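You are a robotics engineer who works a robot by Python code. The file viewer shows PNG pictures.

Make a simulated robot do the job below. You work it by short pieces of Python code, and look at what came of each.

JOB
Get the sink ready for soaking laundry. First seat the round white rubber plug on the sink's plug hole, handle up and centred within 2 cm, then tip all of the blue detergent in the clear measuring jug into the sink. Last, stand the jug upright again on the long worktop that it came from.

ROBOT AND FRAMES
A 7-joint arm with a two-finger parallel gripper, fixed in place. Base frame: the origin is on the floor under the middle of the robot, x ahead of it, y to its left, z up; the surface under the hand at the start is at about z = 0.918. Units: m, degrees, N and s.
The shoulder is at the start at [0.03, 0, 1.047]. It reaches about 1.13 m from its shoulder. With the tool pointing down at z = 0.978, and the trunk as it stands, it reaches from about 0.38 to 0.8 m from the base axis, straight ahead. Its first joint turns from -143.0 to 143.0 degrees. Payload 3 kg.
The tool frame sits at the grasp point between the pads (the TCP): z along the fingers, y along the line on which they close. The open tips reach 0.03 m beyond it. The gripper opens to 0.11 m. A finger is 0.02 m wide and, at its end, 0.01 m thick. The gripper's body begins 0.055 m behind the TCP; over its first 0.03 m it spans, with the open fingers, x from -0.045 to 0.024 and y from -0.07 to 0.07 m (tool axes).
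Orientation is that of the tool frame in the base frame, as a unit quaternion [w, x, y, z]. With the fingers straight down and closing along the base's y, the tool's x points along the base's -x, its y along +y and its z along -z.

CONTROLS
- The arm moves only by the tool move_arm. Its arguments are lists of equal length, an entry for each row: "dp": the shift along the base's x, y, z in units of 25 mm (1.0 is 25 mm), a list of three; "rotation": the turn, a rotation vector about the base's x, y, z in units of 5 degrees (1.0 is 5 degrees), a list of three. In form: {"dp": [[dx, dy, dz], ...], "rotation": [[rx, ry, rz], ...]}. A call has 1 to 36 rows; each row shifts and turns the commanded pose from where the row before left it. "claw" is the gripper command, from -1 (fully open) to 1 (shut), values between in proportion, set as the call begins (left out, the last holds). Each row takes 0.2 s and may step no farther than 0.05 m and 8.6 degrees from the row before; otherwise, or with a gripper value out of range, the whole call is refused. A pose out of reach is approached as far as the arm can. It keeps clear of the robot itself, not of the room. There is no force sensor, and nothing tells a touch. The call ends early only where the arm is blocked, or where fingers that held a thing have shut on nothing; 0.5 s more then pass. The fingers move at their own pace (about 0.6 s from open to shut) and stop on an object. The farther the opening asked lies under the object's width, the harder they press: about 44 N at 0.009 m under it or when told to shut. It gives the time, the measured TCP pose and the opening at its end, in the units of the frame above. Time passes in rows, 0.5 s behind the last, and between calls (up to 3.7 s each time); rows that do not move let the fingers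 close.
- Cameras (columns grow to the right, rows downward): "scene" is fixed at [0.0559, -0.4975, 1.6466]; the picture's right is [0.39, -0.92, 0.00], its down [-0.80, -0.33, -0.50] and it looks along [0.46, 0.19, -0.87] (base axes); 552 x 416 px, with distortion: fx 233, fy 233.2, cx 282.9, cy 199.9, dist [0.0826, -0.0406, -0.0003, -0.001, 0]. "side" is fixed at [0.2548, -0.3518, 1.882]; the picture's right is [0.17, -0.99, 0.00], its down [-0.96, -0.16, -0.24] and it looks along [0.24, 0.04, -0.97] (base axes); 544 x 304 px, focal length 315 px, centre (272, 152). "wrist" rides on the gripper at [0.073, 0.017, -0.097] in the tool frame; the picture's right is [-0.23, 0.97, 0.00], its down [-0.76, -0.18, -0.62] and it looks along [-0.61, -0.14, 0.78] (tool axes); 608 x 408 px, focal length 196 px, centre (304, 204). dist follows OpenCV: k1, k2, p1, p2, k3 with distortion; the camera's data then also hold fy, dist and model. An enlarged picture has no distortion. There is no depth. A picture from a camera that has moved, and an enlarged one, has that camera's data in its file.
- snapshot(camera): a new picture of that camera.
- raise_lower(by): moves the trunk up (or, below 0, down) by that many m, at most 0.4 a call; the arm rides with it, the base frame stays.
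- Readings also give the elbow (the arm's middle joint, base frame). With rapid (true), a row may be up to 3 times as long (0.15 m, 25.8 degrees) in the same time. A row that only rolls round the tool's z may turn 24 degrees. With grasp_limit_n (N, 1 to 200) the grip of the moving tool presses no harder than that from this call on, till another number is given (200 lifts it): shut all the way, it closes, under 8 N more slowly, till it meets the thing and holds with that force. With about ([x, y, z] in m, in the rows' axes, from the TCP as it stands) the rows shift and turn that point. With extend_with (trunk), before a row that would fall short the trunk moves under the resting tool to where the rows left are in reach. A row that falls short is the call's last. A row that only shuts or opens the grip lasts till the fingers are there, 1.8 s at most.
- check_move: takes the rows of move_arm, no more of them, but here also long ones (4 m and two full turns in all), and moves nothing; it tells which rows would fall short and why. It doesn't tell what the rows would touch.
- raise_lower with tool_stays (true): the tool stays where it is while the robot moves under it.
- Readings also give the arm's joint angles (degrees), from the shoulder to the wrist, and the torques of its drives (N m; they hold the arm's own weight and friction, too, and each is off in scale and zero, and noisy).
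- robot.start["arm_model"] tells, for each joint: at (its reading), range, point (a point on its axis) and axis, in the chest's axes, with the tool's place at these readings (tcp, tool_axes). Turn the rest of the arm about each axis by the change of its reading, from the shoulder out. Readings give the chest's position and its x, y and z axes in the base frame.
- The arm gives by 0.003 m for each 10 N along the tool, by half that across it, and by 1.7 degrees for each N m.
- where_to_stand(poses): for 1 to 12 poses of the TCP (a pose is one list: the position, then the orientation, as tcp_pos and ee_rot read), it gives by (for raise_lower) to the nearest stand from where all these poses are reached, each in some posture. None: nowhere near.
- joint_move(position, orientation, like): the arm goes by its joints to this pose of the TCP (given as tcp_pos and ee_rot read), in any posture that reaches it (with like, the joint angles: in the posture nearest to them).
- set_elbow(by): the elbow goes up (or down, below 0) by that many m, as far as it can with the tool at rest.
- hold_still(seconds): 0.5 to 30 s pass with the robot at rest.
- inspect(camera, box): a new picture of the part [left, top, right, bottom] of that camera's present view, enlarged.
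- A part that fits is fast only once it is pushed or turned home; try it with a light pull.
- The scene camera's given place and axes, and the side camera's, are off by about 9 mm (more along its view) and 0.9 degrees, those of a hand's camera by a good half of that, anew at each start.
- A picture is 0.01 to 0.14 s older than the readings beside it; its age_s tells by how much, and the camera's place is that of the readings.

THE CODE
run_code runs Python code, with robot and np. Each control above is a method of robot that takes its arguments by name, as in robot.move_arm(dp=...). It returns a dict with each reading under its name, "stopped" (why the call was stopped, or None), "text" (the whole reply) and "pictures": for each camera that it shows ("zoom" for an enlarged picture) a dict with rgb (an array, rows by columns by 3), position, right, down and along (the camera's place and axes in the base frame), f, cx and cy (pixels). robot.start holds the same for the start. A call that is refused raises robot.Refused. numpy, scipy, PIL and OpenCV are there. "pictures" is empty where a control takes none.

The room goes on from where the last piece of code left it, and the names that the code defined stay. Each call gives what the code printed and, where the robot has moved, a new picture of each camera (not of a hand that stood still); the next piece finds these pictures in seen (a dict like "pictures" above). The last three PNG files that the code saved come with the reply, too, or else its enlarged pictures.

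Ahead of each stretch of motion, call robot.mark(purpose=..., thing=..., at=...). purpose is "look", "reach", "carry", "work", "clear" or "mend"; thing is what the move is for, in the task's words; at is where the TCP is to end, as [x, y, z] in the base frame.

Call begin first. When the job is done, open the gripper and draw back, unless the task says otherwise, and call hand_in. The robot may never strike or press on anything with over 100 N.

Request:
begin()

```text
The code runs in /workdir/runs/start0.
t: 0.0
tcp_pos: [0.6452, -0.08, 1.2425]
ee_rot: [0.001, 0.001, 1.0, 0.0]
width: 0.1099
joint angles: [-1.3, 13.7, 5.6, 10.8, -8.4, 31.6, -6.9]
joint torques: [-2.17, -26.44, -2.89, -7.0, -0.05, -0.26, -0.08]
elbow: [0.4109, -0.0518, 1.5205]
trunk travel left (down, up): [-0.425, 0.065]
chest position: [0.0005, -0.0004, 1.1312]
chest axes: [[1.0, 0.0002, -0.0007], [-0.0002, 1.0, 0.0], [0.0007, 0.0, 1.0]]
at 0 s; pictures: scene, wrist, side
```

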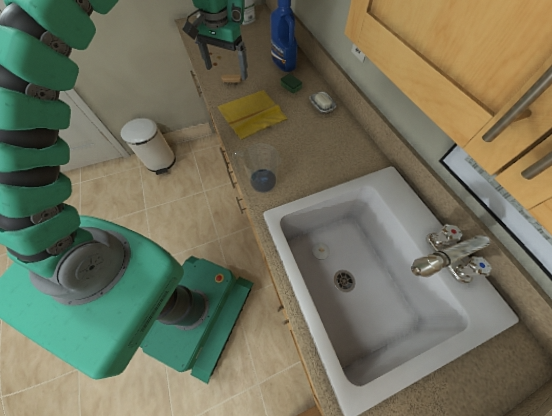

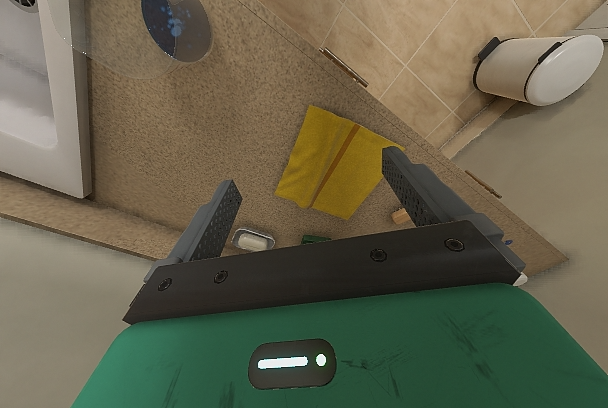

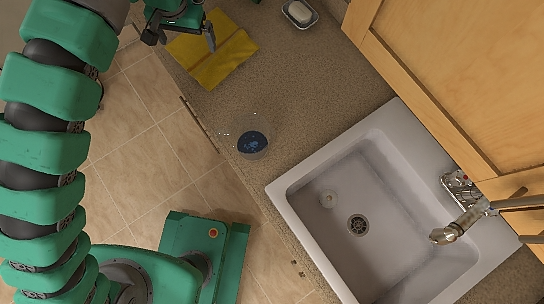

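```python
import json
s=robot.start
for k,v in s.items():
    if k not in('pictures','text'): print(k,v)
for c,p in s['pictures'].items():
    print(c,{k:v for k,v in p.items() if k!='rgb'})
r1=robot.inspect(camera='side',box=[300,170,390,250])
r2=robot.inspect(camera='scene',box=[290,225,380,305])
r3=robot.inspect(camera='side',box=[205,95,295,175])
for r in (r1,r2,r3):
    print({k:v for k,v in r['pictures']['zoom'].items() if k!='rgb'}, r['pictures']['zoom']['rgb'].shape)
```

```text
stopped None
t 0.0
tcp_pos [0.6452, -0.08, 1.2425]
ee_rot [0.001, 0.001, 1.0, 0.0]
width 0.1099
joint angles [-1.3, 13.7, 5.6, 10.8, -8.4, 31.6, -6.9]
joint torques [-2.17, -26.44, -2.89, -7.0, -0.05, -0.26, -0.08]
elbow [0.4109, -0.0518, 1.5205]
trunk travel left (down, up) [-0.425, 0.065]
chest position [0.0005, -0.0004, 1.1312]
chest axes [[1.0, 0.0002, -0.0007], [-0.0002, 1.0, 0.0], [0.0007, 0.0, 1.0]]
arm_model {'at': [-1.31, 13.73, 5.61, 10.83, -8.45, 31.63, -6.89], 'range': [[-141.0, 141.0], [-24.0, 37.0], [-36.0, 36.0], [-17.0, 37.0], [-164.0, 164.0], [-39.0, 39.0], [-172.0, 172.0]], 'point': [[0.0293, 0.0, -0.0835], [0.0794, 0.0012, 0.1353], [0.174, -0.0037, 0.2435], [0.4089, -0.051, 0.3913], [0.4801, -0.0596, 0.3975], [0.6439, -0.0793, 0.3094], [0.644, -0.0793, 0.2494]], 'axis': [[0.0007, 0.0, -1.0], [-0.0684, 2.9992, -0.0001], [1.5057, 0.0343, -1.316], [0.4227, 3.9342, 0.5862], [0.9891, -0.1191, 0.0863], [0.3587, 2.9785, 0.0005], [0.0009, 0.0001, -1.0]], 'slides': [False, False, False, False, False, False, False], 'tcp': [0.6441, -0.0793, 0.1144], 'tool_axes': [[-1.0, -0.0004, -0.0009], [-0.0004, 1.0, 0.0001], [0.0009, 0.0001, -1.0]]}
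scene {'position': array([ 0.0559, -0.4975,  1.6466]), 'right': array([ 0.3852, -0.9228,  0.    ]), 'down': array([-0.7985, -0.3333, -0.5013]), 'along': array([ 0.4626,  0.1931, -0.8653]), 'f': 233.0, 'cx': 282.9, 'cy': 199.9, 'fy': 233.2, 'dist': array([ 0.0826, -0.0406, -0.0003, -0.001 ,  0.    ]), 'model': 'radial', 'age_s': 0.046}
wrist {'position': array([ 0.5714, -0.061 ,  1.3387]), 'right': array([ 2.264e-01,  9.740e-01, -3.000e-04]), 'down': array([ 0.7623, -0.1771,  0.6225]), 'along': array([ 0.6063, -0.1411, -0.7826]), 'f': 196.1, 'cx': 304.0, 'cy': 204.0, 'age_s': 0.029}
side {'position': array([ 0.2548, -0.3518,  1.882 ]), 'right': array([ 0.1686, -0.9857,  0.    ]), 'down': array([-0.9563, -0.1635, -0.2424]), 'along': array([ 0.2389,  0.0409, -0.9702]), 'f': 314.8, 'cx': 272.0, 'cy': 152.0, 'age_s': 0.054}
{'position': array([ 0.2548, -0.3518,  1.882 ]), 'right': array([ 0.1686, -0.9857,  0.    ]), 'down': array([-0.9563, -0.1635, -0.2424]), 'along': array([ 0.2389,  0.0409, -0.9702]), 'f': 1196.4, 'cx': -5.4, 'cy': -68.4, 'age_s': 0.054} (304, 544, 3)
{'position': array([ 0.0559, -0.4975,  1.6466]), 'right': array([ 0.3852, -0.9228,  0.    ]), 'down': array([-0.7985, -0.3333, -0.5013]), 'along': array([ 0.4626,  0.1931, -0.8653]), 'f': 1233.3, 'cx': 3.4, 'cy': -131.1, 'age_s': 0.046} (417, 552, 3)
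{'position': array([ 0.2548, -0.3518,  1.882 ]), 'right': array([ 0.1686, -0.9857,  0.    ]), 'down': array([-0.9563, -0.1635, -0.2424]), 'along': array([ 0.2389,  0.0409, -0.9702]), 'f': 1196.4, 'cx': 355.6, 'cy': 216.6, 'age_s': 0.054} (304, 544, 3)
at 0 s; pictures: 002_zoom.png, 003_zoom.png, 004_zoom.png
```

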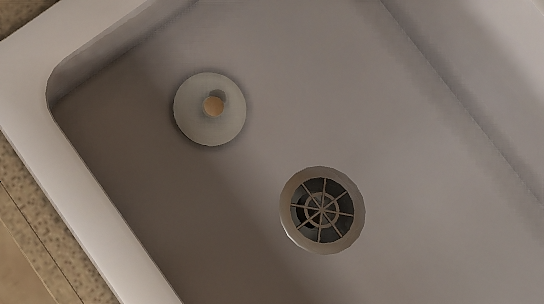

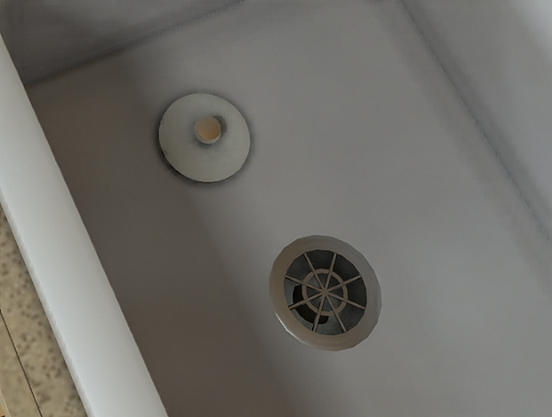

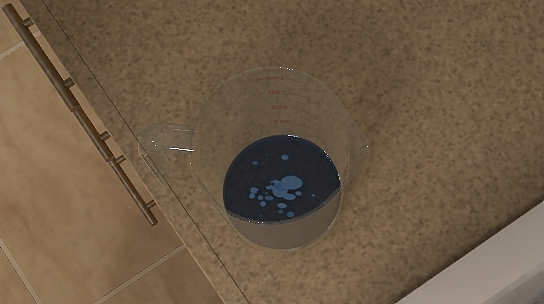

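```python
import cv2
from PIL import Image
from scipy.spatial.transform import Rotation as Rot
def ray(p,u,v):
    if 'dist' in p and p['dist'] is not None:
        K=np.array([[p['f'],0,p['cx']],[0,p.get('fy',p['f']),p['cy']],[0,0,1]])
        x,y=cv2.undistortPoints(np.array([[[u,v]]],float),K,np.array(p['dist']))[0,0]
    else:
        x=(u-p['cx'])/p['f'];y=(v-p['cy'])/p['f']
    d=x*p['right']+y*p['down']+p['along']
    return np.array(p['position']),d/np.linalg.norm(d)
def onz(p,u,v,z):
    o,d=ray(p,u,v);return o+d*(z-o[2])/d[2]
def tri(*rs):
    A=np.zeros((3,3));b=np.zeros(3)
    for o,d in rs:
        M=np.eye(3)-np.outer(d,d);A+=M;b+=M@o
    x=np.linalg.solve(A,b)
    return x,[np.linalg.norm(np.cross(x-o,d)) for o,d in rs]
def proj(p,X):
    X=np.atleast_2d(X)-p['position']
    c=np.stack([X@p['right'],X@p['down'],X@p['along']],1)
    if 'dist' in p and p['dist'] is not None:
        K=np.array([[p['f'],0,p['cx']],[0,p.get('fy',p['f']),p['cy']],[0,0,1]])
        return cv2.projectPoints(c,np.zeros(3),np.zeros(3),K,np.array(p['dist']))[0][:,0]
    return np.stack([p['cx']+p['f']*c[:,0]/c[:,2],p['cy']+p['f']*c[:,1]/c[:,2]],1)
def Z(cam,box): return robot.inspect(camera=cam,box=box)['pictures']['zoom']
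np.set_printoptions(precision=4,suppress=True)
a,b,cj=[r['pictures']['zoom'] for r in (r1,r2,r3)]
print('knob top',tri(ray(a,213.5,106),ray(b,208,129.5)))
print('plug centre',tri(ray(a,209.5,109),ray(b,204.5,138)))
print('drain',tri(ray(a,322,210),ray(b,325,293)))
zj=Z('scene',[220,130,310,205]); zw=Z('wrist',[40,0,240,110]); 
zs=Z('scene',[250,150,550,416])
```

```text
knob top (array([ 0.4014, -0.5334,  0.7203]), [np.float64(0.007930071652858705), np.float64(0.007930071652858849)])
plug centre (array([ 0.4005, -0.5332,  0.7017]), [np.float64(0.0075694697854885), np.float64(0.007569469785488585)])
drain (array([ 0.3237, -0.6529,  0.6965]), [np.float64(0.007580125980465574), np.float64(0.007580125980465714)])
at 0 s; pictures: 005_zoom.png, 006_zoom.png, 007_zoom.png
```

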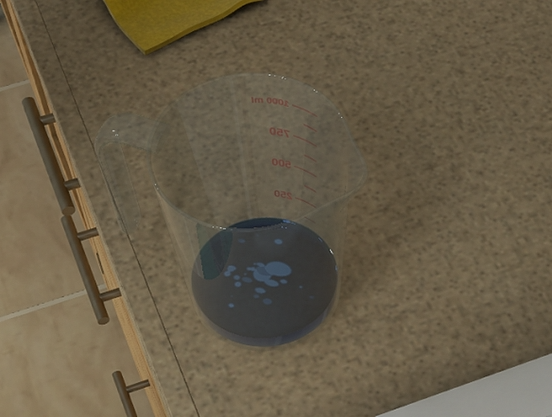

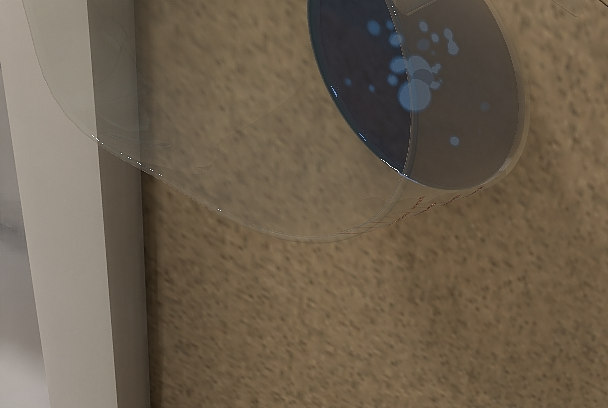

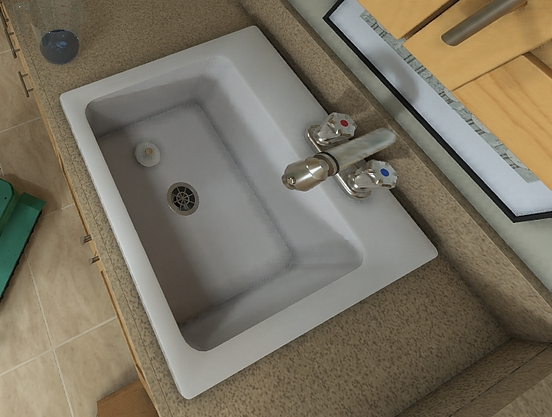

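```python
z1=Z('side',[120,0,330,118]); z2=Z('scene',[170,0,350,136]); z3=Z('wrist',[200,80,440,260])
```

```text
at 0 s; pictures: 008_zoom.png, 009_zoom.png, 010_zoom.png
```

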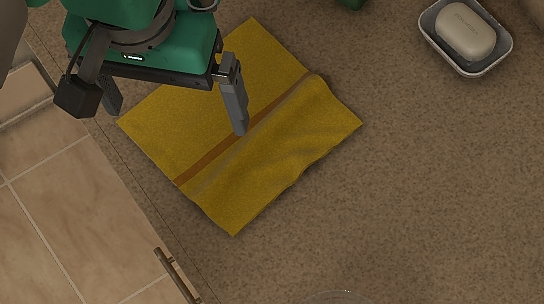

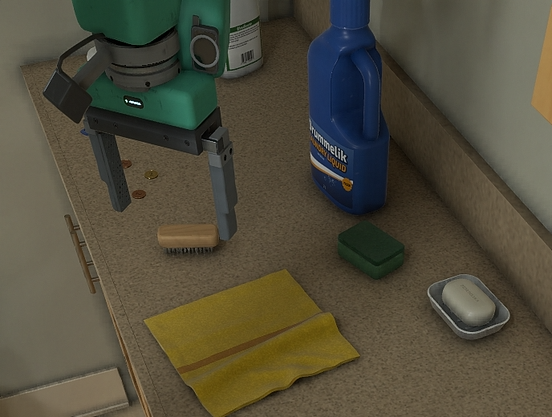

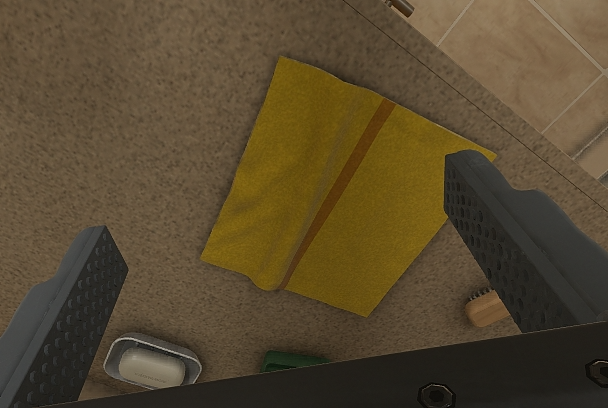

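```python
z4=Z('side',[250,90,544,304]); z5=Z('wrist',[0,0,120,80]); z6=Z('side',[210,105,285,165])
```

```text
at 0 s; pictures: 011_zoom.png, 012_zoom.png, 013_zoom.png
```

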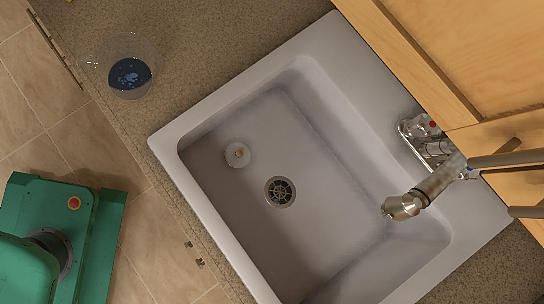

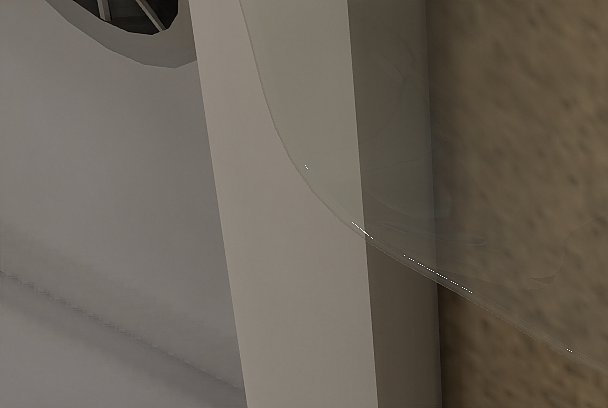

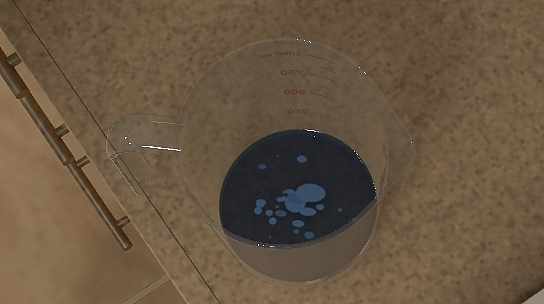

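```python
from scipy.optimize import least_squares
S0=robot.start['pictures']
def q2R(q): return Rot.from_quat([q[1],q[2],q[3],q[0]]).as_matrix()
def R2q(R):
    q=Rot.from_matrix(R).as_quat();return [q[3],q[0],q[1],q[2]]
def corr(p,c):
    # c: 6-vector in camera axes (shift, rot)
    M=np.stack([p['right'],p['down'],p['along']],1)
    q=dict(p);q['position']=p['position']+M@c[:3]
    M2=M@Rot.from_rotvec(c[3:]).as_matrix()
    q['right'],q['down'],q['along']=M2.T
    return q
obs={
'C1':[('side',z1,117,122),('scene',z2,144.5,320),('wrist',z3,497,157)],
'C2':[('side',z1,251,17),('scene',z2,286,269),('wrist',z3,366,317)],
'C3':[('side',z1,362,124),('scene',z2,359,356),('wrist',z3,202,258)],
'C4':[('side',z1,234,236),('scene',zj,145,53),('wrist',z3,281,56)],
'bub':[('side',z6,310,192),('scene',zj,278,269),('wrist',zw,415,96)],
'bub2':[('side',z6,301.5,159),('scene',zj,278.5,241.5),('wrist',zw,454.5,141)],
'knob':[('side',a,213.5,106),('scene',b,208,129.5)],
'drain':[('side',a,322,210),('scene',b,325,293)],
'sinkA':[('side',z4,147.5,141),('scene',zs,61,96)],
'sinkB':[('side',z4,334,10),('scene',zs,256,26)],
'tap':[('side',z4,384,212),('scene',zs,289,182)],
'tipR':[('side',z1,241,134),('scene',z2,227,238)],
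'tipL':[('side',z1,114,114),('scene',z2,122,210)],
}
known={'tipR':(np.array([0.6452,-0.08-0.06,1.2125]),0.003),'tipL':(np.array([0.6452,-0.08+0.06,1.2125]),0.003)}
zknown={'C1':(0.920,0.003),'C2':(0.920,0.003),'C3':(0.921,0.003),'C4':(0.921,0.003)}
sig={'sinkA':2,'sinkB':3,'tap':4,'tipR':2,'tipL':2}
cams=['side','scene','wrist']
def bundle():
    names=list(obs)
    x0=np.concatenate([np.zeros(18)]+[tri(*[ray(p,u,v) for _,p,u,v in obs[n]])[0] for n in names])
    def res(x):
        r=[]
        C={c:x[6*i:6*i+6] for i,c in enumerate(cams)}
        for c in cams:
            k=0.55 if c=='wrist' else 1
            r+=list(C[c][:3]/(k*np.array([0.005,0.005,0.008])))+list(C[c][3:]/(k*np.radians(0.55)))
        for i,n in enumerate(names):
            X=x[18+3*i:21+3*i]
            for c,p,u,v in obs[n]:
                r+=list((proj(corr(p,C[c]),X)[0]-[u,v])/sig.get(n,1.0))
            if n in known: r+=list((X-known[n][0])/known[n][1])
            if n in zknown: r.append((X[2]-zknown[n][0])/zknown[n][1])
        return np.array(r)
    so=least_squares(res,x0)
    x=so.x;cov=np.linalg.inv(so.jac.T@so.jac);sd=np.sqrt(np.diag(cov))
    C={c:x[6*i:6*i+6] for i,c in enumerate(cams)}
    P={n:x[18+3*i:21+3*i] for i,n in enumerate(names)}
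    print('cost',so.cost)
    for c in cams: print(c,C[c][:3],np.degrees(C[c][3:]))
    for i,n in enumerate(names): print(n,P[n],sd[18+3*i:21+3*i],[np.round(proj(corr(p,C[c]),P[n])[0]-[u,v],1) for c,p,u,v in obs[n]])
    return C,P
C,P=bundle()
```

```text
cost 7.05420012311979
side [ 0.0009 -0.0014 -0.0042] [-0.015  -0.2345  0.2214]
scene [ 0.0029 -0.0056  0.0004] [0.024  0.5681 0.264 ]
wrist [-0.0001  0.002  -0.0013] [-0.2732  0.0355  0.0362]
C1 [0.7988 0.1195 0.9207] [0.0034 0.0032 0.0026] [array([-0.4, -0.2]), array([0.4, 0.2]), array([-0. , -0.1])]
C2 [ 0.9874 -0.026   0.922 ] [0.0043 0.003  0.0025] [array([0.8, 0.1]), array([-0.2,  0.5]), array([0.8, 0.2])]
C3 [ 0.8501 -0.2048  0.9201] [0.0034 0.0027 0.0023] [array([-0.5, -0.5]), array([0.1, 0.2]), array([-0.4, -0.1])]
C4 [ 0.6619 -0.0704  0.919 ] [0.0028 0.0024 0.0021] [array([-0.4,  0.9]), array([-0.3, -0.3]), array([-0.4,  0.6])]
bub [ 0.5093 -0.251   0.933 ] [0.0027 0.0025 0.0025] [array([-0. ,  0.3]), array([ 0.2, -0.3]), array([ 0.1, -0.1])]
bub2 [ 0.5299 -0.2419  0.9328] [0.0027 0.0024 0.0025] [array([ 0. , -0.3]), array([-0. ,  0.2]), array([-0. , -0.1])]
knob [ 0.4035 -0.5354  0.7284] [0.0046 0.0039 0.0097] [array([-0.1,  0. ]), array([ 0.1, -0. ])]
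drain [ 0.3249 -0.6531  0.7084] [0.0048 0.005  0.0126] [array([ 0., -0.]), array([-0.,  0.])]
sinkA [ 0.3701 -0.3079  0.9438] [0.0061 0.0047 0.0173] [array([ 0.4, -0.2]), array([-0.5,  0.1])]
sinkB [ 0.7337 -0.6756  0.9423] [0.0192 0.0101 0.027 ] [array([ 0.9, -0.1]), array([-0.9,  0.1])]
tap [ 0.2985 -0.7295  1.1036] [0.0084 0.0121 0.0242] [array([ 0.9, -0.1]), array([-0.8,  0. ])]
tipR [ 0.6428 -0.14    1.2108] [0.0023 0.002  0.0023] [array([-0.1, -0.7]), array([ 0.4, -0.4])]
tipL [ 0.6437 -0.019   1.2108] [0.0023 0.0022 0.0023] [array([ 1.4, -0.3]), array([-0.9, -0.9])]
at 0 s; pictures: none, as the robot has not moved
```

```python
cs=lambda p:corr(p,C['side']); cc=lambda p:corr(p,C['scene']); cw=lambda p:corr(p,C['wrist'])
for n,(u,v) in dict(A=(61,96),B=(256,26),Cc=(438,253),D=(187,398),iA=(85,105),iB=(222,55),iC=(364,258),iD=(195,351),e1=(104,160),e2=(165,300),e3=(120,88),e4=(190,63)).items():
    print(n,onz(cc(zs),u,v,0.943))
for u,v in [(173,109),(246,109),(210,72),(210,146)]: print('plug',onz(cs(a),u,v,0.71))
for u,v in [(279,208),(366,212),(322,166),(322,254)]: print('drain',onz(cs(a),u,v,0.708))
for u,v in [(203,106),(224,106)]: print('knob',onz(cs(a),u,v,0.728))
print('spout',tri(ray(cs(z6),415,147),ray(cc(zj),367,170),ray(cw(zw),70,120)))
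def enh(p,name,lo=None,hi=None,scale=2):
    im=p['rgb'].astype(float)
    lo=np.percentile(im,3) if lo is None else lo; hi=np.percentile(im,98) if hi is None else hi
    im=np.clip((im-lo)/(hi-lo),0,1)*255
    im=cv2.resize(im.astype(np.uint8),None,fx=scale,fy=scale,interpolation=cv2.INTER_CUBIC)
    Image.fromarray(im).save(name);return im
h1=Z('scene',[228,138,290,198]); h2=Z('side',[212,108,274,164]); k1=Z('scene',[305,237,337,265])
enh(h1,'h1.png');enh(h2,'h2.png');enh(k1,'k1.png');
```

```text
A [ 0.3711 -0.3086  0.943 ]
B [ 0.734  -0.6775  0.943 ]
Cc [ 0.3407 -1.0605  0.943 ]
D [-0.0199 -0.694   0.943 ]
iA [ 0.3709 -0.3661  0.943 ]
iB [ 0.6153 -0.6165  0.943 ]
iC [ 0.2821 -0.9379  0.943 ]
iD [ 0.0401 -0.6916  0.943 ]
e1 [ 0.2726 -0.4482  0.943 ]
e2 [ 0.0883 -0.6285  0.943 ]
e3 [ 0.4396 -0.4226  0.943 ]
e4 [ 0.5643 -0.5517  0.943 ]
plug [ 0.3965 -0.4997  0.71  ]
plug [ 0.4082 -0.5699  0.71  ]
plug [ 0.4384 -0.5308  0.71  ]
plug [ 0.367  -0.5397  0.71  ]
drain [ 0.3199 -0.6124  0.708 ]
drain [ 0.33   -0.6948  0.708 ]
drain [ 0.3662 -0.649   0.708 ]
drain [ 0.2843 -0.6572  0.708 ]
knob [ 0.4019 -0.5255  0.728 ]
knob [ 0.4053 -0.5454  0.728 ]
spout (array([ 0.5083, -0.3151,  1.0642]), [np.float64(0.0011380354512634625), np.float64(0.0010632414494681668), np.float64(0.0016471221155465387)])
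at 0 s; pictures: h1.png, h2.png, k1.png
```

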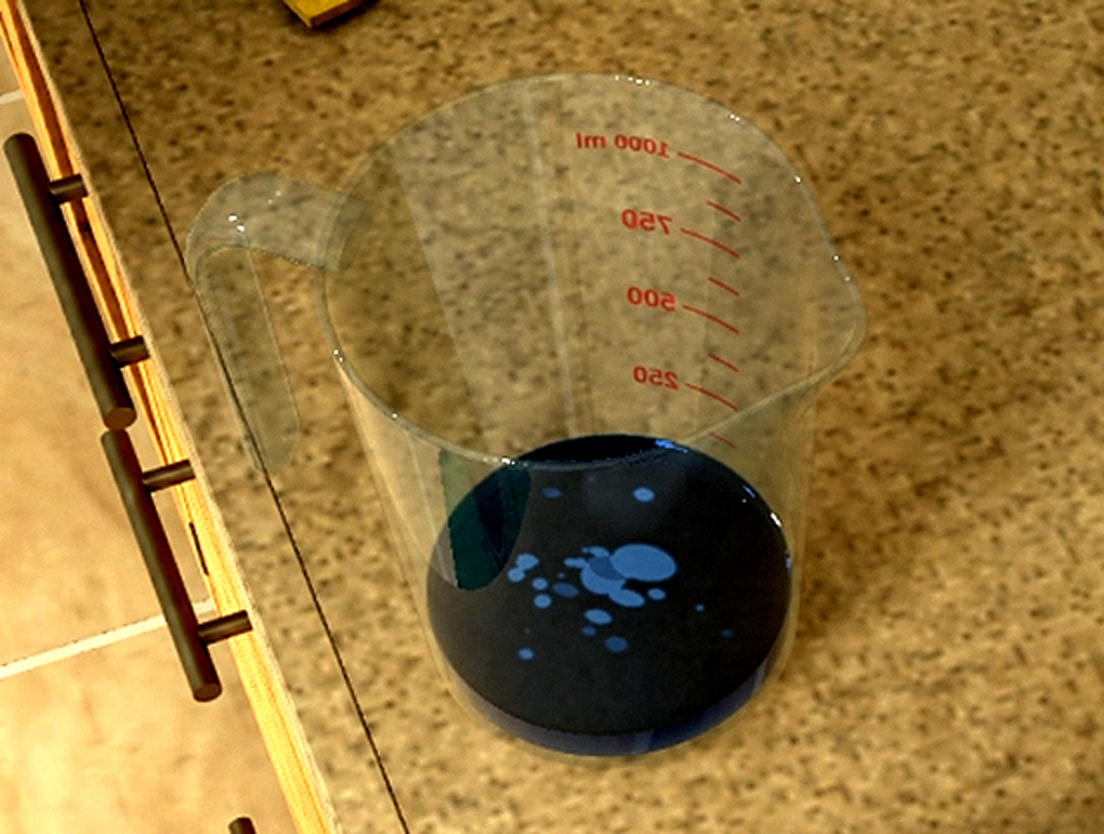

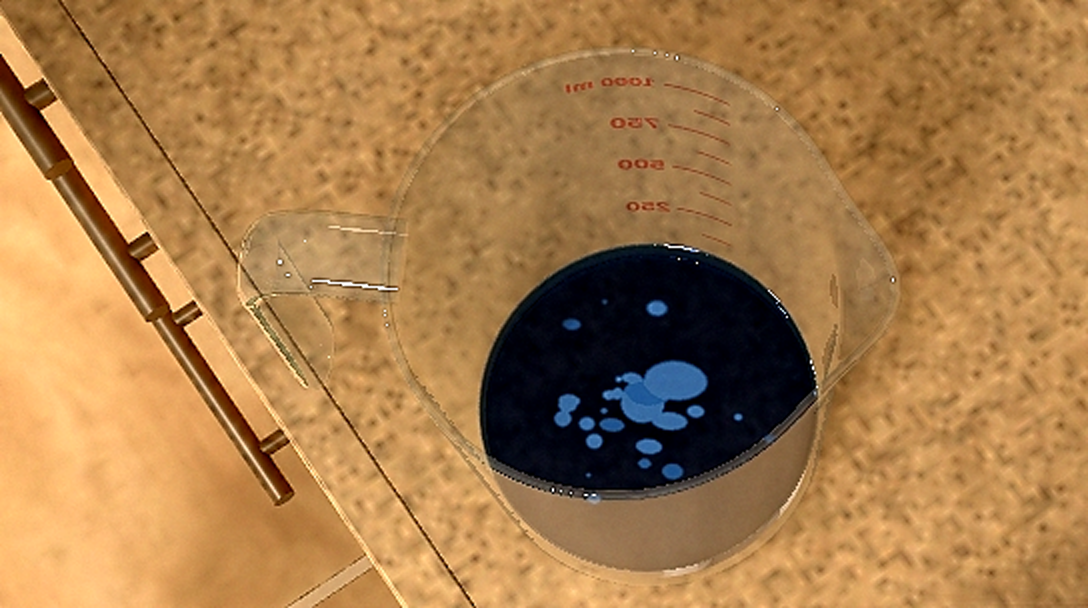

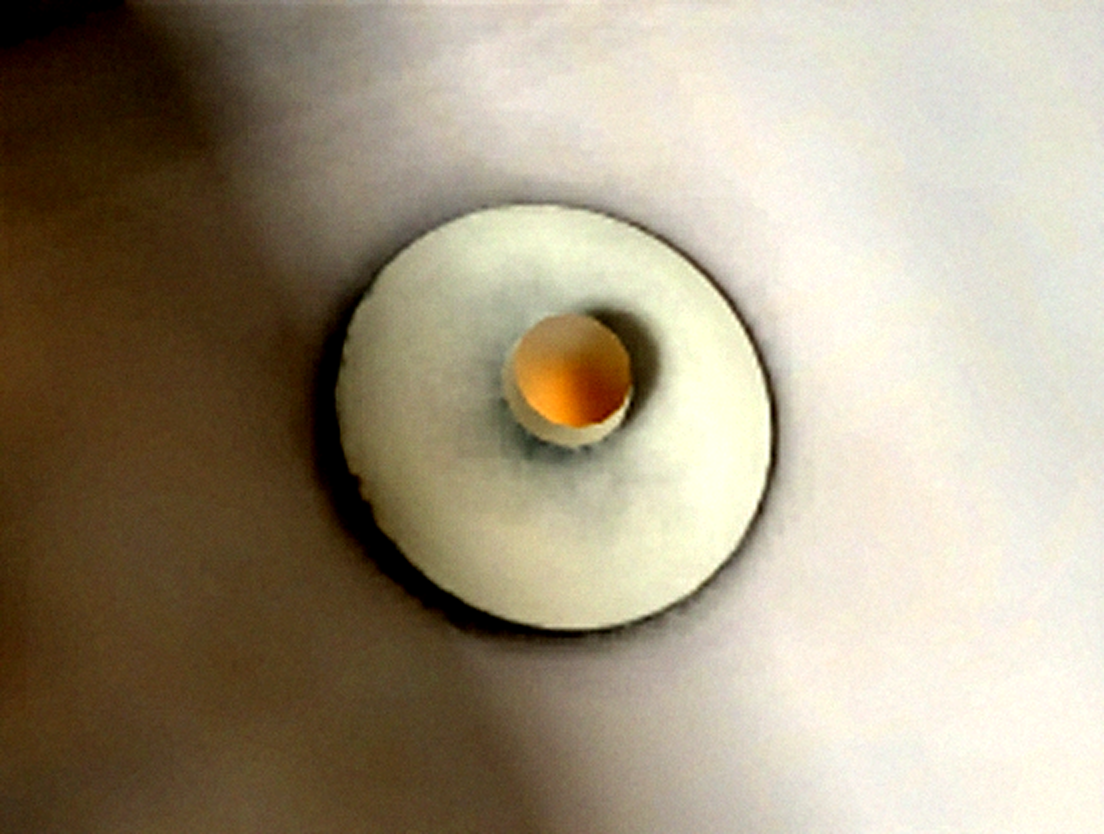

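```python
rim1=np.array([(322,300),(338,357),(397,417),(512,462),(630,458),(345,188),(420,118),(520,79),(630,79),(735,117)])/2-0.25
rim2=np.array([(388,300),(398,208),(445,125),(540,62),(635,49),(700,64),(778,107),(415,390),(490,462),(590,495),(690,483)])/2-0.25
def fitc(sets,x0):
    def res(x):
        r=[]
        for p,pts in sets:
            for u,v in pts:
                X=onz(p,u,v,x[2]);r.append(np.hypot(*(X[:2]-x[:2]))-x[3])
        return np.array(r)
    so=least_squares(res,x0);return so.x,np.abs(so.fun).max()
print('rim',fitc([(cc(h1),rim1),(cs(h2),rim2)],[0.5,-0.25,1.06,0.06]))
liq1=np.array([(428,600),(470,690),(590,735),(720,700),(790,585),(750,492),(620,434)])/2-.25
liq2=np.array([(479,410),(520,305),(660,243),(775,300),(817,400),(785,512),(650,572),(540,535)])/2-.25
liq3=np.array([(308,20),(333,100),(400,175),(450,190),(510,155),(524,110),(505,35)])
print('liq',fitc([(cc(h1),liq1),(cs(h2),liq2),(cw(zw),liq3)],[0.5,-0.25,0.93,0.05]))
H=lambda u,v:(u/2-.25,v/2-.25)
print('spout',tri(ray(cc(h1),*H(866,322)),ray(cs(h2),*H(900,287))))
print('handle root near',tri(ray(cc(h1),*H(322,268)),ray(cs(h2),*H(388,302))))
print('handle root far',tri(ray(cc(h1),*H(345,190)),ray(cs(h2),*H(395,218))))
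print('handle end',tri(ray(cc(h1),*H(262,474)),ray(cs(h2),*H(307,388))))
print('handle inner corner',tri(ray(cc(h1),*H(197,275)),ray(cs(h2),*H(250,305))))
for z in (1.06,1.05,1.04):
  print(z,[onz(cs(h2),*H(u,v),z) for u,v in [(395,218),(290,210),(300,292),(388,302),(238,270)]])
```

```text
rim (array([ 0.5016, -0.2446,  1.06  ,  0.0591]), np.float64(0.0009987913288494396))
liq (array([ 0.501 , -0.2444,  0.931 ,  0.0493]), np.float64(0.002105589006250526))
spout (array([ 0.507 , -0.3164,  1.0656]), [np.float64(0.00021619047735850358), np.float64(0.00021619047735851565)])
handle root near (array([ 0.486 , -0.1863,  1.0491]), [np.float64(0.0011277227474800553), np.float64(0.0011277227474801189)])
handle root far (array([ 0.5062, -0.184 ,  1.0548]), [np.float64(0.0020266941021111727), np.float64(0.002026694102111174)])
handle end (array([ 0.4858, -0.1505,  0.9496]), [np.float64(0.0007943551628334989), np.float64(0.0007943551628335279)])
handle inner corner (array([ 0.4854, -0.1479,  1.0296]), [np.float64(0.00010774146703857457), np.float64(0.00010774146703843844)])
1.06 [array([ 0.5058, -0.1867,  1.06  ]), array([ 0.5035, -0.1599,  1.06  ]), array([ 0.4826, -0.1669,  1.06  ]), array([ 0.4837, -0.1894,  1.06  ]), array([ 0.4857, -0.1502,  1.06  ])]
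1.05 [array([ 0.5089, -0.1847,  1.05  ]), array([ 0.5065, -0.1576,  1.05  ]), array([ 0.4854, -0.1646,  1.05  ]), array([ 0.4864, -0.1874,  1.05  ]), array([ 0.4885, -0.1477,  1.05  ])]
1.04 [array([ 0.5119, -0.1827,  1.04  ]), array([ 0.5095, -0.1552,  1.04  ]), array([ 0.4881, -0.1624,  1.04  ]), array([ 0.4892, -0.1854,  1.04  ]), array([ 0.4913, -0.1453,  1.04  ])]
at 0 s; pictures: none, as the robot has not moved
```

```python
t1=Z('scene',[400,210,510,295]); t2=Z('side',[410,160,544,260])
enh(t1,'t1.png',0,220);enh(t2,'t2.png',0,220)
Image.fromarray(np.vstack([cv2.resize(S0['scene']['rgb'],None,fx=2,fy=2,interpolation=cv2.INTER_CUBIC)[:,:1088],cv2.resize(S0['side']['rgb'],None,fx=2,fy=2,interpolation=cv2.INTER_CUBIC)])).save('full.png')
print('cab corner',tri(ray(cc(S0['scene']),345,33),ray(cs(S0['side']),341.5,28)))
print('cam box',tri(ray(cc(z2),78,122),ray(cs(z1),80,118)),tri(ray(cc(z2),43,92),ray(cs(z1),54,100)))
R0=q2R([0,0,1,0])
def Rz(d): return Rot.from_euler('z',d,degrees=True).as_matrix()
Rp=Rz(-45)@R0
print(robot.where_to_stand(poses=[[0.403,-0.535,0.745]+R2q(Rp),[0.325,-0.653,0.74]+R2q(Rp)])['text'])
```

```text
cab corner (array([ 0.623 , -0.4132,  1.3909]), [np.float64(0.0016889071197365576), np.float64(0.0016889071197366)])
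cam box (array([ 0.5665, -0.0577,  1.3351]), [np.float64(0.003867365182129171), np.float64(0.0038673651821290924)]) (array([ 0.5632, -0.0416,  1.3558]), [np.float64(0.0014387225706825033), np.float64(0.0014387225706823101)])
by: 0.0
at 0 s; pictures: scene, wrist, side, t1.png, t2.png, full.png
```

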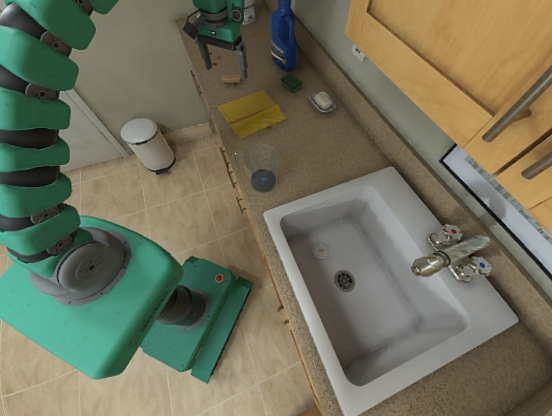

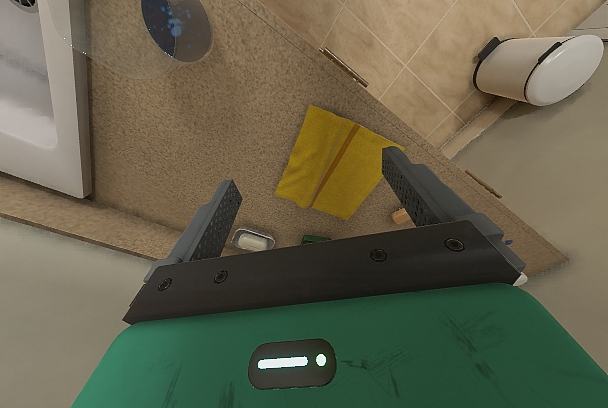

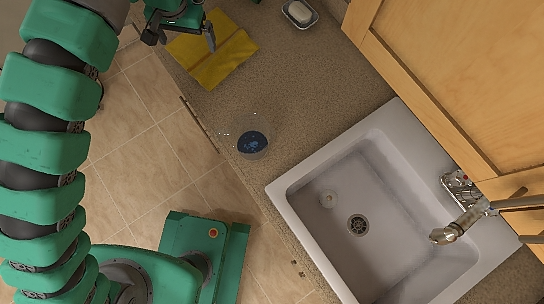

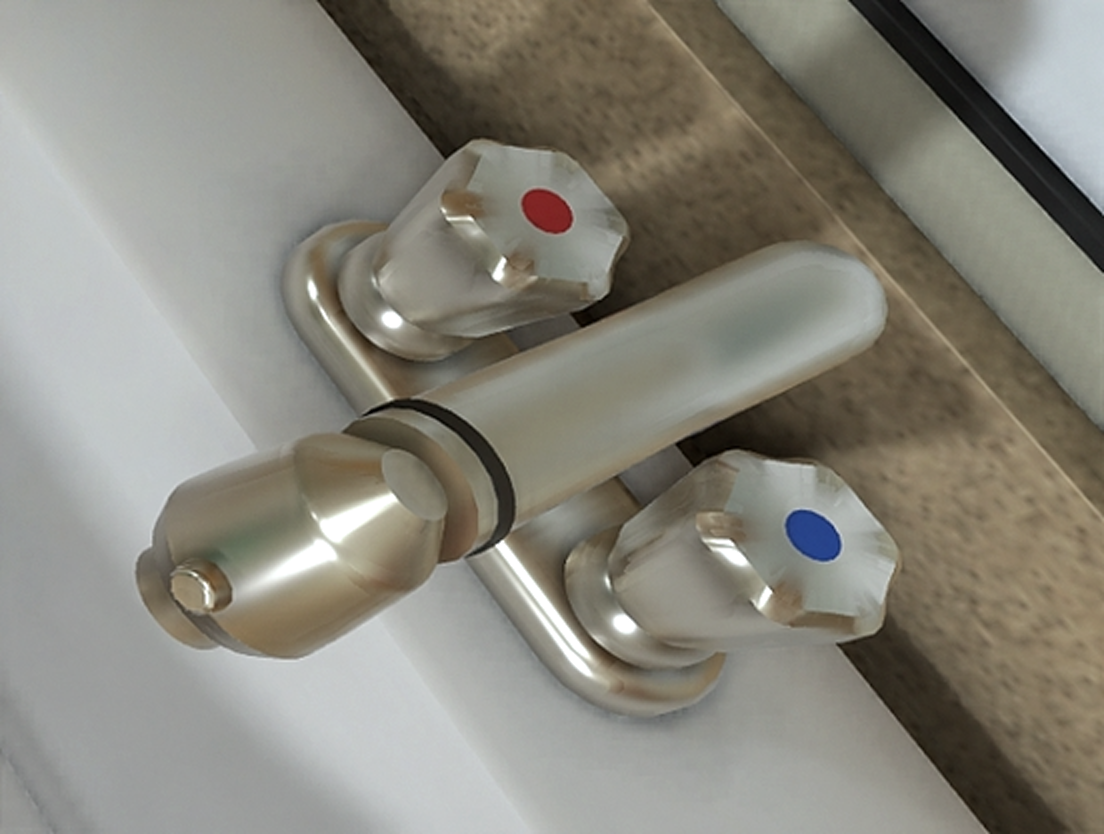

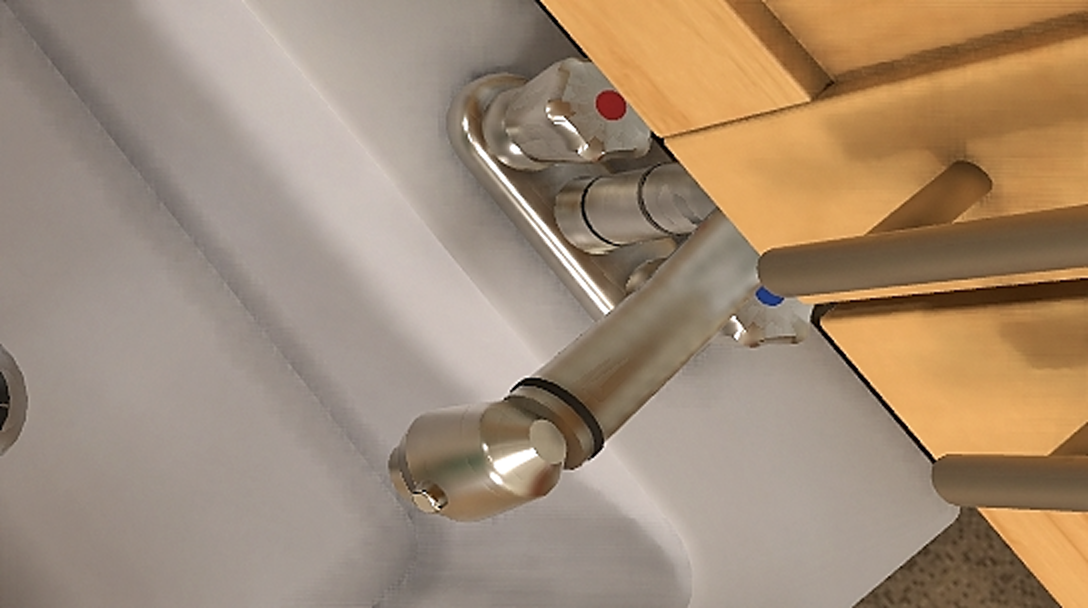

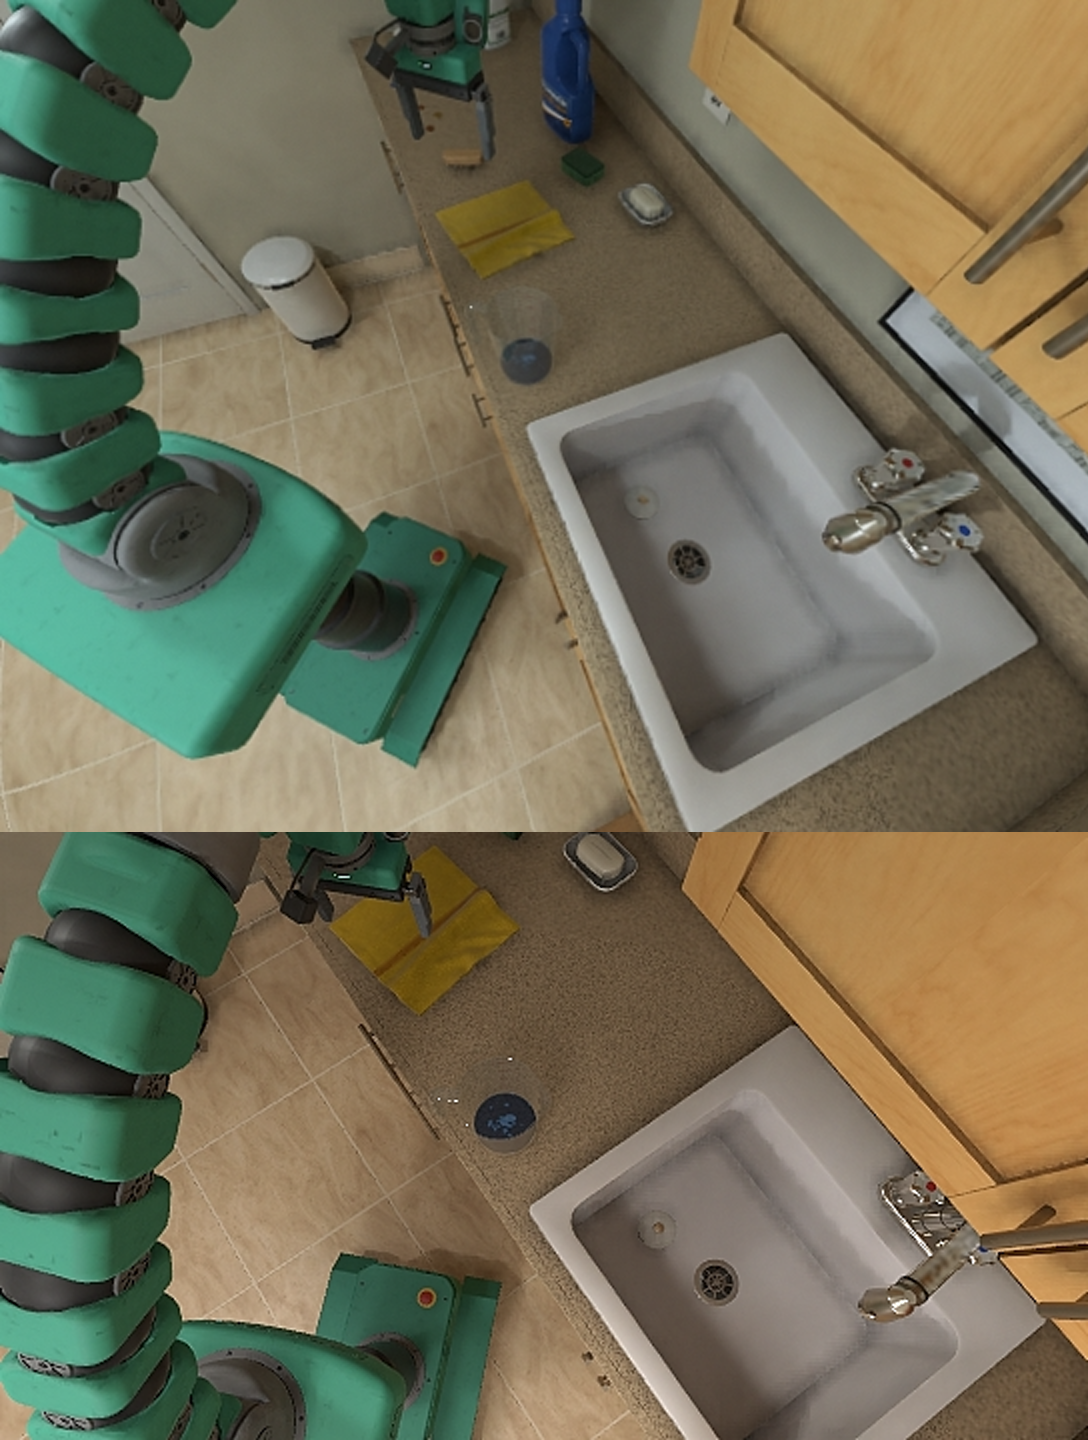

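```python
U=np.array([0.712,0.702,0]);U/=np.linalg.norm(U);V=np.array([U[1],-U[0],0]);ZZ=np.array([0,0,1.])
uv=lambda X:np.array([X@U,X@V,X[2]])
del obs['tap']
obs['tapbtn']=[('scene',t1,*H(192,590)),('side',t2,*H(425,500))]
obs['taptop']=[('scene',t1,*H(413,484)),('side',t2,*H(547,441))]
obs['red']=[('scene',t1,*H(547,211)),('side',t2,*H(611,105))]
obs['blue']=[('scene',t1,*H(812,535)),('side',t2,*H(769,291))]
obs['tapend']=[('scene',t1,*H(138,580)),('side',t2,*H(389,468))];sig['tapend']=4
obs['cab']=[('scene',S0['scene'],345,33),('side',S0['side'],341,28)]
obs['cabh']=[('scene',S0['scene'],486,138),('side',t2,*H(772,268))];sig['cabh']=3
C,P=bundle()
for n in ['knob','drain','tapbtn','taptop','tapend','red','blue','cab','cabh','sinkA','sinkB']: print(n,uv(P[n]))
am=robot.start['arm_model']
def fk(q,chest=np.array([0.0005,-0.0004,1.1312])):
    R=np.eye(3);t=np.zeros(3);pts=[]
    for i in range(7):
        p=np.array(am['point'][i]);ax=np.array(am['axis'][i])
        pts.append(R@p+t+chest)
        Ri=Rot.from_rotvec(ax*np.radians(q[i]-am['at'][i])).as_matrix()
        t=t+R@(p-Ri@p);R=R@Ri
    return R@np.array(am['tcp'])+t+chest,R@np.array(am['tool_axes']).T,np.array(pts)
rng=np.array(am['range'])
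def ik(p,R,q0,chest=np.array([0.0005,-0.0004,1.1312])):
    w=np.array([1,3,6,4,1,3,1])
    def res(q):
        a_,b_,_=fk(q,chest)
        return np.concatenate([(a_-p)*1000,Rot.from_matrix(b_@R.T).as_rotvec()*300,(q-q0)*w*0.003])
    so=least_squares(res,np.clip(q0,rng[:,0]+.01,rng[:,1]-.01),bounds=(rng[:,0],rng[:,1]));return so.x,np.abs(so.fun[:6]).max()
for p in ([0.403,-0.535,0.95],[0.403,-0.535,0.745],[0.325,-0.653,0.74],[0.325,-0.653,0.80]):
    q,e=ik(np.array(p),Rp,np.array([50,20,0,10,0,25,0.]));print(q.round(1),round(e,2));print(np.array([uv(x) for x in fk(q)[2][2:]]))
```

```text
cost 7.822242467258634
side [-0.0003 -0.0005 -0.0021] [ 0.0844 -0.1845  0.2155]
scene [ 0.004  -0.0068 -0.0017] [-0.0665  0.4999  0.3196]
wrist [ 0.0001  0.0018 -0.0002] [-0.3053  0.0583  0.0606]
C1 [0.799  0.1193 0.921 ] [0.0034 0.0032 0.0026] [array([-0.5, -0.2]), array([0.7, 0.3]), array([-0. , -0.2])]
C2 [ 0.9879 -0.0259  0.9218] [0.0042 0.003  0.0025] [array([0.8, 0.1]), array([-0.3,  0.5]), array([0.7, 0.3])]
C3 [ 0.8508 -0.2045  0.9196] [0.0033 0.0026 0.0022] [array([-0.5, -0.5]), array([-0.1,  0.2]), array([-0.5, -0. ])]
C4 [ 0.6625 -0.0701  0.9187] [0.0027 0.0024 0.002 ] [array([-0.6,  0.9]), array([-0.1, -0.3]), array([-0.4,  0.5])]
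bub [ 0.5101 -0.2506  0.9321] [0.0027 0.0024 0.0024] [array([0.1, 0.4]), array([ 0.2, -0.4]), array([ 0.2, -0.1])]
bub2 [ 0.5307 -0.2415  0.9319] [0.0027 0.0024 0.0024] [array([ 0.1, -0.2]), array([-0. ,  0.1]), array([ 0. , -0.1])]
knob [ 0.406  -0.5361  0.7194] [0.0041 0.0039 0.0064] [array([ 0., -0.]), array([-0.,  0.])]
drain [ 0.3272 -0.6556  0.696 ] [0.0044 0.0045 0.0076] [array([ 0.3, -0.1]), array([-0.3,  0. ])]
sinkA [ 0.3713 -0.3072  0.9409] [0.0061 0.0047 0.0174] [array([ 0.4, -0.2]), array([-0.4,  0.1])]
sinkB [ 0.736  -0.6764  0.9391] [0.0193 0.0102 0.0273] [array([ 1.2, -0.2]), array([-1.3,  0.1])]
tipR [ 0.6427 -0.1401  1.2113] [0.0023 0.002  0.0023] [array([ 0.1, -1.3]), array([0. , 0.2])]
tipL [ 0.6436 -0.0193  1.2114] [0.0023 0.0022 0.0023] [array([ 1.3, -0.8]), array([-1. , -0.2])]
tapbtn [ 0.2923 -0.7243  1.1247] [0.0036 0.0045 0.0054] [array([ 0.1, -0. ]), array([-0.2,  0. ])]
taptop [ 0.3191 -0.7517  1.157 ] [0.0037 0.0047 0.0053] [array([ 0.1, -0. ]), array([-0.2,  0. ])]
red [ 0.4835 -0.8474  1.0281] [0.0044 0.0053 0.0058] [array([-0.,  0.]), array([ 0.1, -0. ])]
blue [ 0.411 -0.916  1.03 ] [0.0045 0.0061 0.0064] [array([0., 0.]), array([-0.1, -0. ])]
tapend [ 0.304  -0.7259  1.0923] [0.005  0.0061 0.0108] [array([-0.1,  0. ]), array([ 0.2, -0. ])]
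cab [ 0.6222 -0.4128  1.3918] [0.0045 0.0027 0.004 ] [array([ 0., -0.]), array([-0.,  0.])]
cabh [ 0.3405 -0.643   1.4442] [0.0037 0.0049 0.0061] [array([-0.3, -0. ]), array([0.1, 0. ])]
knob [-0.0873  0.6668  0.7194]
drain [-0.2273  0.6966  0.696 ]
tapbtn [-0.3004  0.721   1.1247]
taptop [-0.3005  0.7593  1.157 ]
tapend [-0.2932  0.7304  1.0923]
red [-0.2506  0.9429  1.0281]
blue [-0.3505  0.9408  1.03  ]
cab [0.1532 0.7308 1.3918]
cabh [-0.209   0.697   1.4442]
sinkA [0.0487 0.4795 0.9409]
sinkB [0.0492 0.9984 0.9391]
[54.4 24.2  0.1  9.1 -0.1 23.7 -9.5] 0.0
[[-0.0153  0.205   1.3097]
 [-0.0598  0.4829  1.3157]
 [-0.0705  0.5501  1.2924]
 [-0.0886  0.6639  1.145 ]
 [-0.0886  0.6639  1.085 ]]
[52.9 36.   1.  -3.3  0.6 28.1 -9.9] 6.92
[[-0.0104  0.2056  1.2225]
 [-0.0503  0.4353  1.0646]
 [-0.0622  0.506   1.0588]
 [-0.0866  0.6521  0.9446]
 [-0.0868  0.6532  0.8846]]
[ 63.5  35.5   1.   -3.3   0.5  27.  -20.5] 44.62
[[-0.0441  0.1977  1.2258]
 [-0.1267  0.4197  1.0738]
 [-0.1514  0.4872  1.0698]
 [-0.2033  0.6289  0.9592]
 [-0.2054  0.6346  0.8995]]
[ 63.5  34.    1.   -3.3   0.4  29.2 -20.5] 29.59
[[-0.0451  0.2003  1.237 ]
 [-0.1315  0.4332  1.1044]
 [-0.1563  0.5007  1.1062]
 [-0.2112  0.6502  1.0081]
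 [-0.2126  0.6541  0.9482]]
at 0 s; pictures: none, as the robot has not moved
```

```python
def RR(ax,d): return Rot.from_euler(ax,d,degrees=True).as_matrix()
CH0=np.array([0.0005,-0.0004,1.1312])
def fk(q,chest=CH0):
    L=0.0718
    p=chest+np.array([0.0293,0,-0.0835]);R=RR('z',-q[0]);pts=[p]
    p=p+R[:,2]*0.0855
    for ax,ang,n in (('y',q[1],3),('x',q[2],2),('y',q[3],4)):
        M=RR(ax,ang)
        for k in range(n):
            pts.append(p);R=R@M;p=p+R[:,2]*L
    pts.append(p);R=R@RR('z',q[4]);p=p+R[:,2]*0.063
    M=RR('y',q[5])
    for l in (L,L,0.06):
        pts.append(p);R=R@M;p=p+R[:,2]*l
    pts.append(p);R=R@RR('z',q[6]);p=p+R[:,2]*0.135
    return p,R,np.array(pts)
p,R,pts=fk(am['at']);print(p-CH0,am['tcp']);print(R);print((pts-CH0)[[0,3,5,9,10,13,14]]-np.array(am['point']))
for dz in (0,0.06,-0.1):
  for p in ([0.403,-0.535,0.735],[0.327,-0.655,0.735]):
    ch=CH0+[0,0,dz]
    q,e=ik(np.array(p),Rp,np.array([50,20,0,10,0,25,0.]),ch);print(dz,q.round(1),round(e,2));print(np.array([uv(x) for x in fk(q,ch)[2][7:]]))
```

```text
[ 0.6427 -0.079   0.1136] [0.6441, -0.0793, 0.1144]
[[-1.     -0.0006 -0.    ]
 [-0.0006  1.      0.    ]
 [ 0.      0.     -1.    ]]
[[ 0.      0.      0.    ]
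 [ 0.     -0.0001  0.0002]
 [-0.0001 -0.     -0.0002]
 [-0.0006  0.0002 -0.0008]
 [-0.0007  0.0002 -0.0008]
 [-0.0012  0.0003 -0.0008]
 [-0.0013  0.0003 -0.0008]]
0 [ 55.   29.3   0.   12.3  -0.   14.3 -10.1] 0.0
[[-0.0432  0.398   1.2292]
 [-0.0544  0.4635  1.2019]
 [-0.0644  0.5217  1.1611]
 [-0.0726  0.57    1.1086]
 [-0.0798  0.6124  1.0625]
 [-0.0856  0.6464  0.9996]
 [-0.0886  0.6639  0.93  ]
 [-0.0886  0.6639  0.87  ]]
0 [ 65.3  34.    0.2   3.3   0.1  21.6 -20.7] 0.0
[[-0.1117  0.3844  1.1562]
 [-0.1353  0.4483  1.1333]
 [-0.1584  0.5107  1.1065]
 [-0.181   0.5717  1.0759]
 [-0.2008  0.6251  1.0491]
 [-0.2178  0.6712  0.9968]
 [-0.227   0.696   0.93  ]
 [-0.227   0.696   0.87  ]]
0.06 [ 55.1  32.4  -0.    9.9  -0.   14.4 -10.1] 0.0
[[-0.044   0.4015  1.2363]
 [-0.0547  0.4646  1.2038]
 [-0.0643  0.5212  1.1607]
 [-0.0726  0.5696  1.1084]
 [-0.0798  0.6122  1.0625]
 [-0.0856  0.6463  0.9995]
 [-0.0886  0.6639  0.93  ]
 [-0.0886  0.6639  0.87  ]]
0.06 [ 65.6  37.    0.    1.    0.   21.4 -20.6] 5.18
[[-0.1101  0.3778  1.1662]
 [-0.1329  0.4398  1.1382]
 [-0.1555  0.5014  1.1089]
 [-0.1779  0.5624  1.0785]
 [-0.1976  0.616   1.0518]
 [-0.2147  0.6625  0.9998]
 [-0.2241  0.6879  0.9334]
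 [-0.2244  0.6888  0.8734]]
-0.1 [ 54.9  24.8   0.1  14.7  -0.1  15.6 -10.1] 0.0
[[-0.0401  0.3801  1.2039]
 [-0.0519  0.4489  1.1868]
 [-0.0625  0.5111  1.1526]
 [-0.0714  0.5628  1.1036]
 [-0.0791  0.6081  1.0605]
 [-0.0854  0.6448  0.9991]
 [-0.0886  0.6639  0.93  ]
 [-0.0886  0.6639  0.87  ]]
-0.1 [ 65.2  28.9   0.3   7.1  -0.   21.7 -20.7] 0.0
[[-0.11    0.3803  1.1417]
 [-0.1345  0.4464  1.1281]
 [-0.1583  0.5104  1.106 ]
 [-0.1809  0.5714  1.0756]
 [-0.2007  0.625   1.049 ]
 [-0.2178  0.6712  0.9967]
 [-0.227   0.696   0.93  ]
 [-0.227   0.696   0.87  ]]
at 0 s; pictures: none, as the robot has not moved
```

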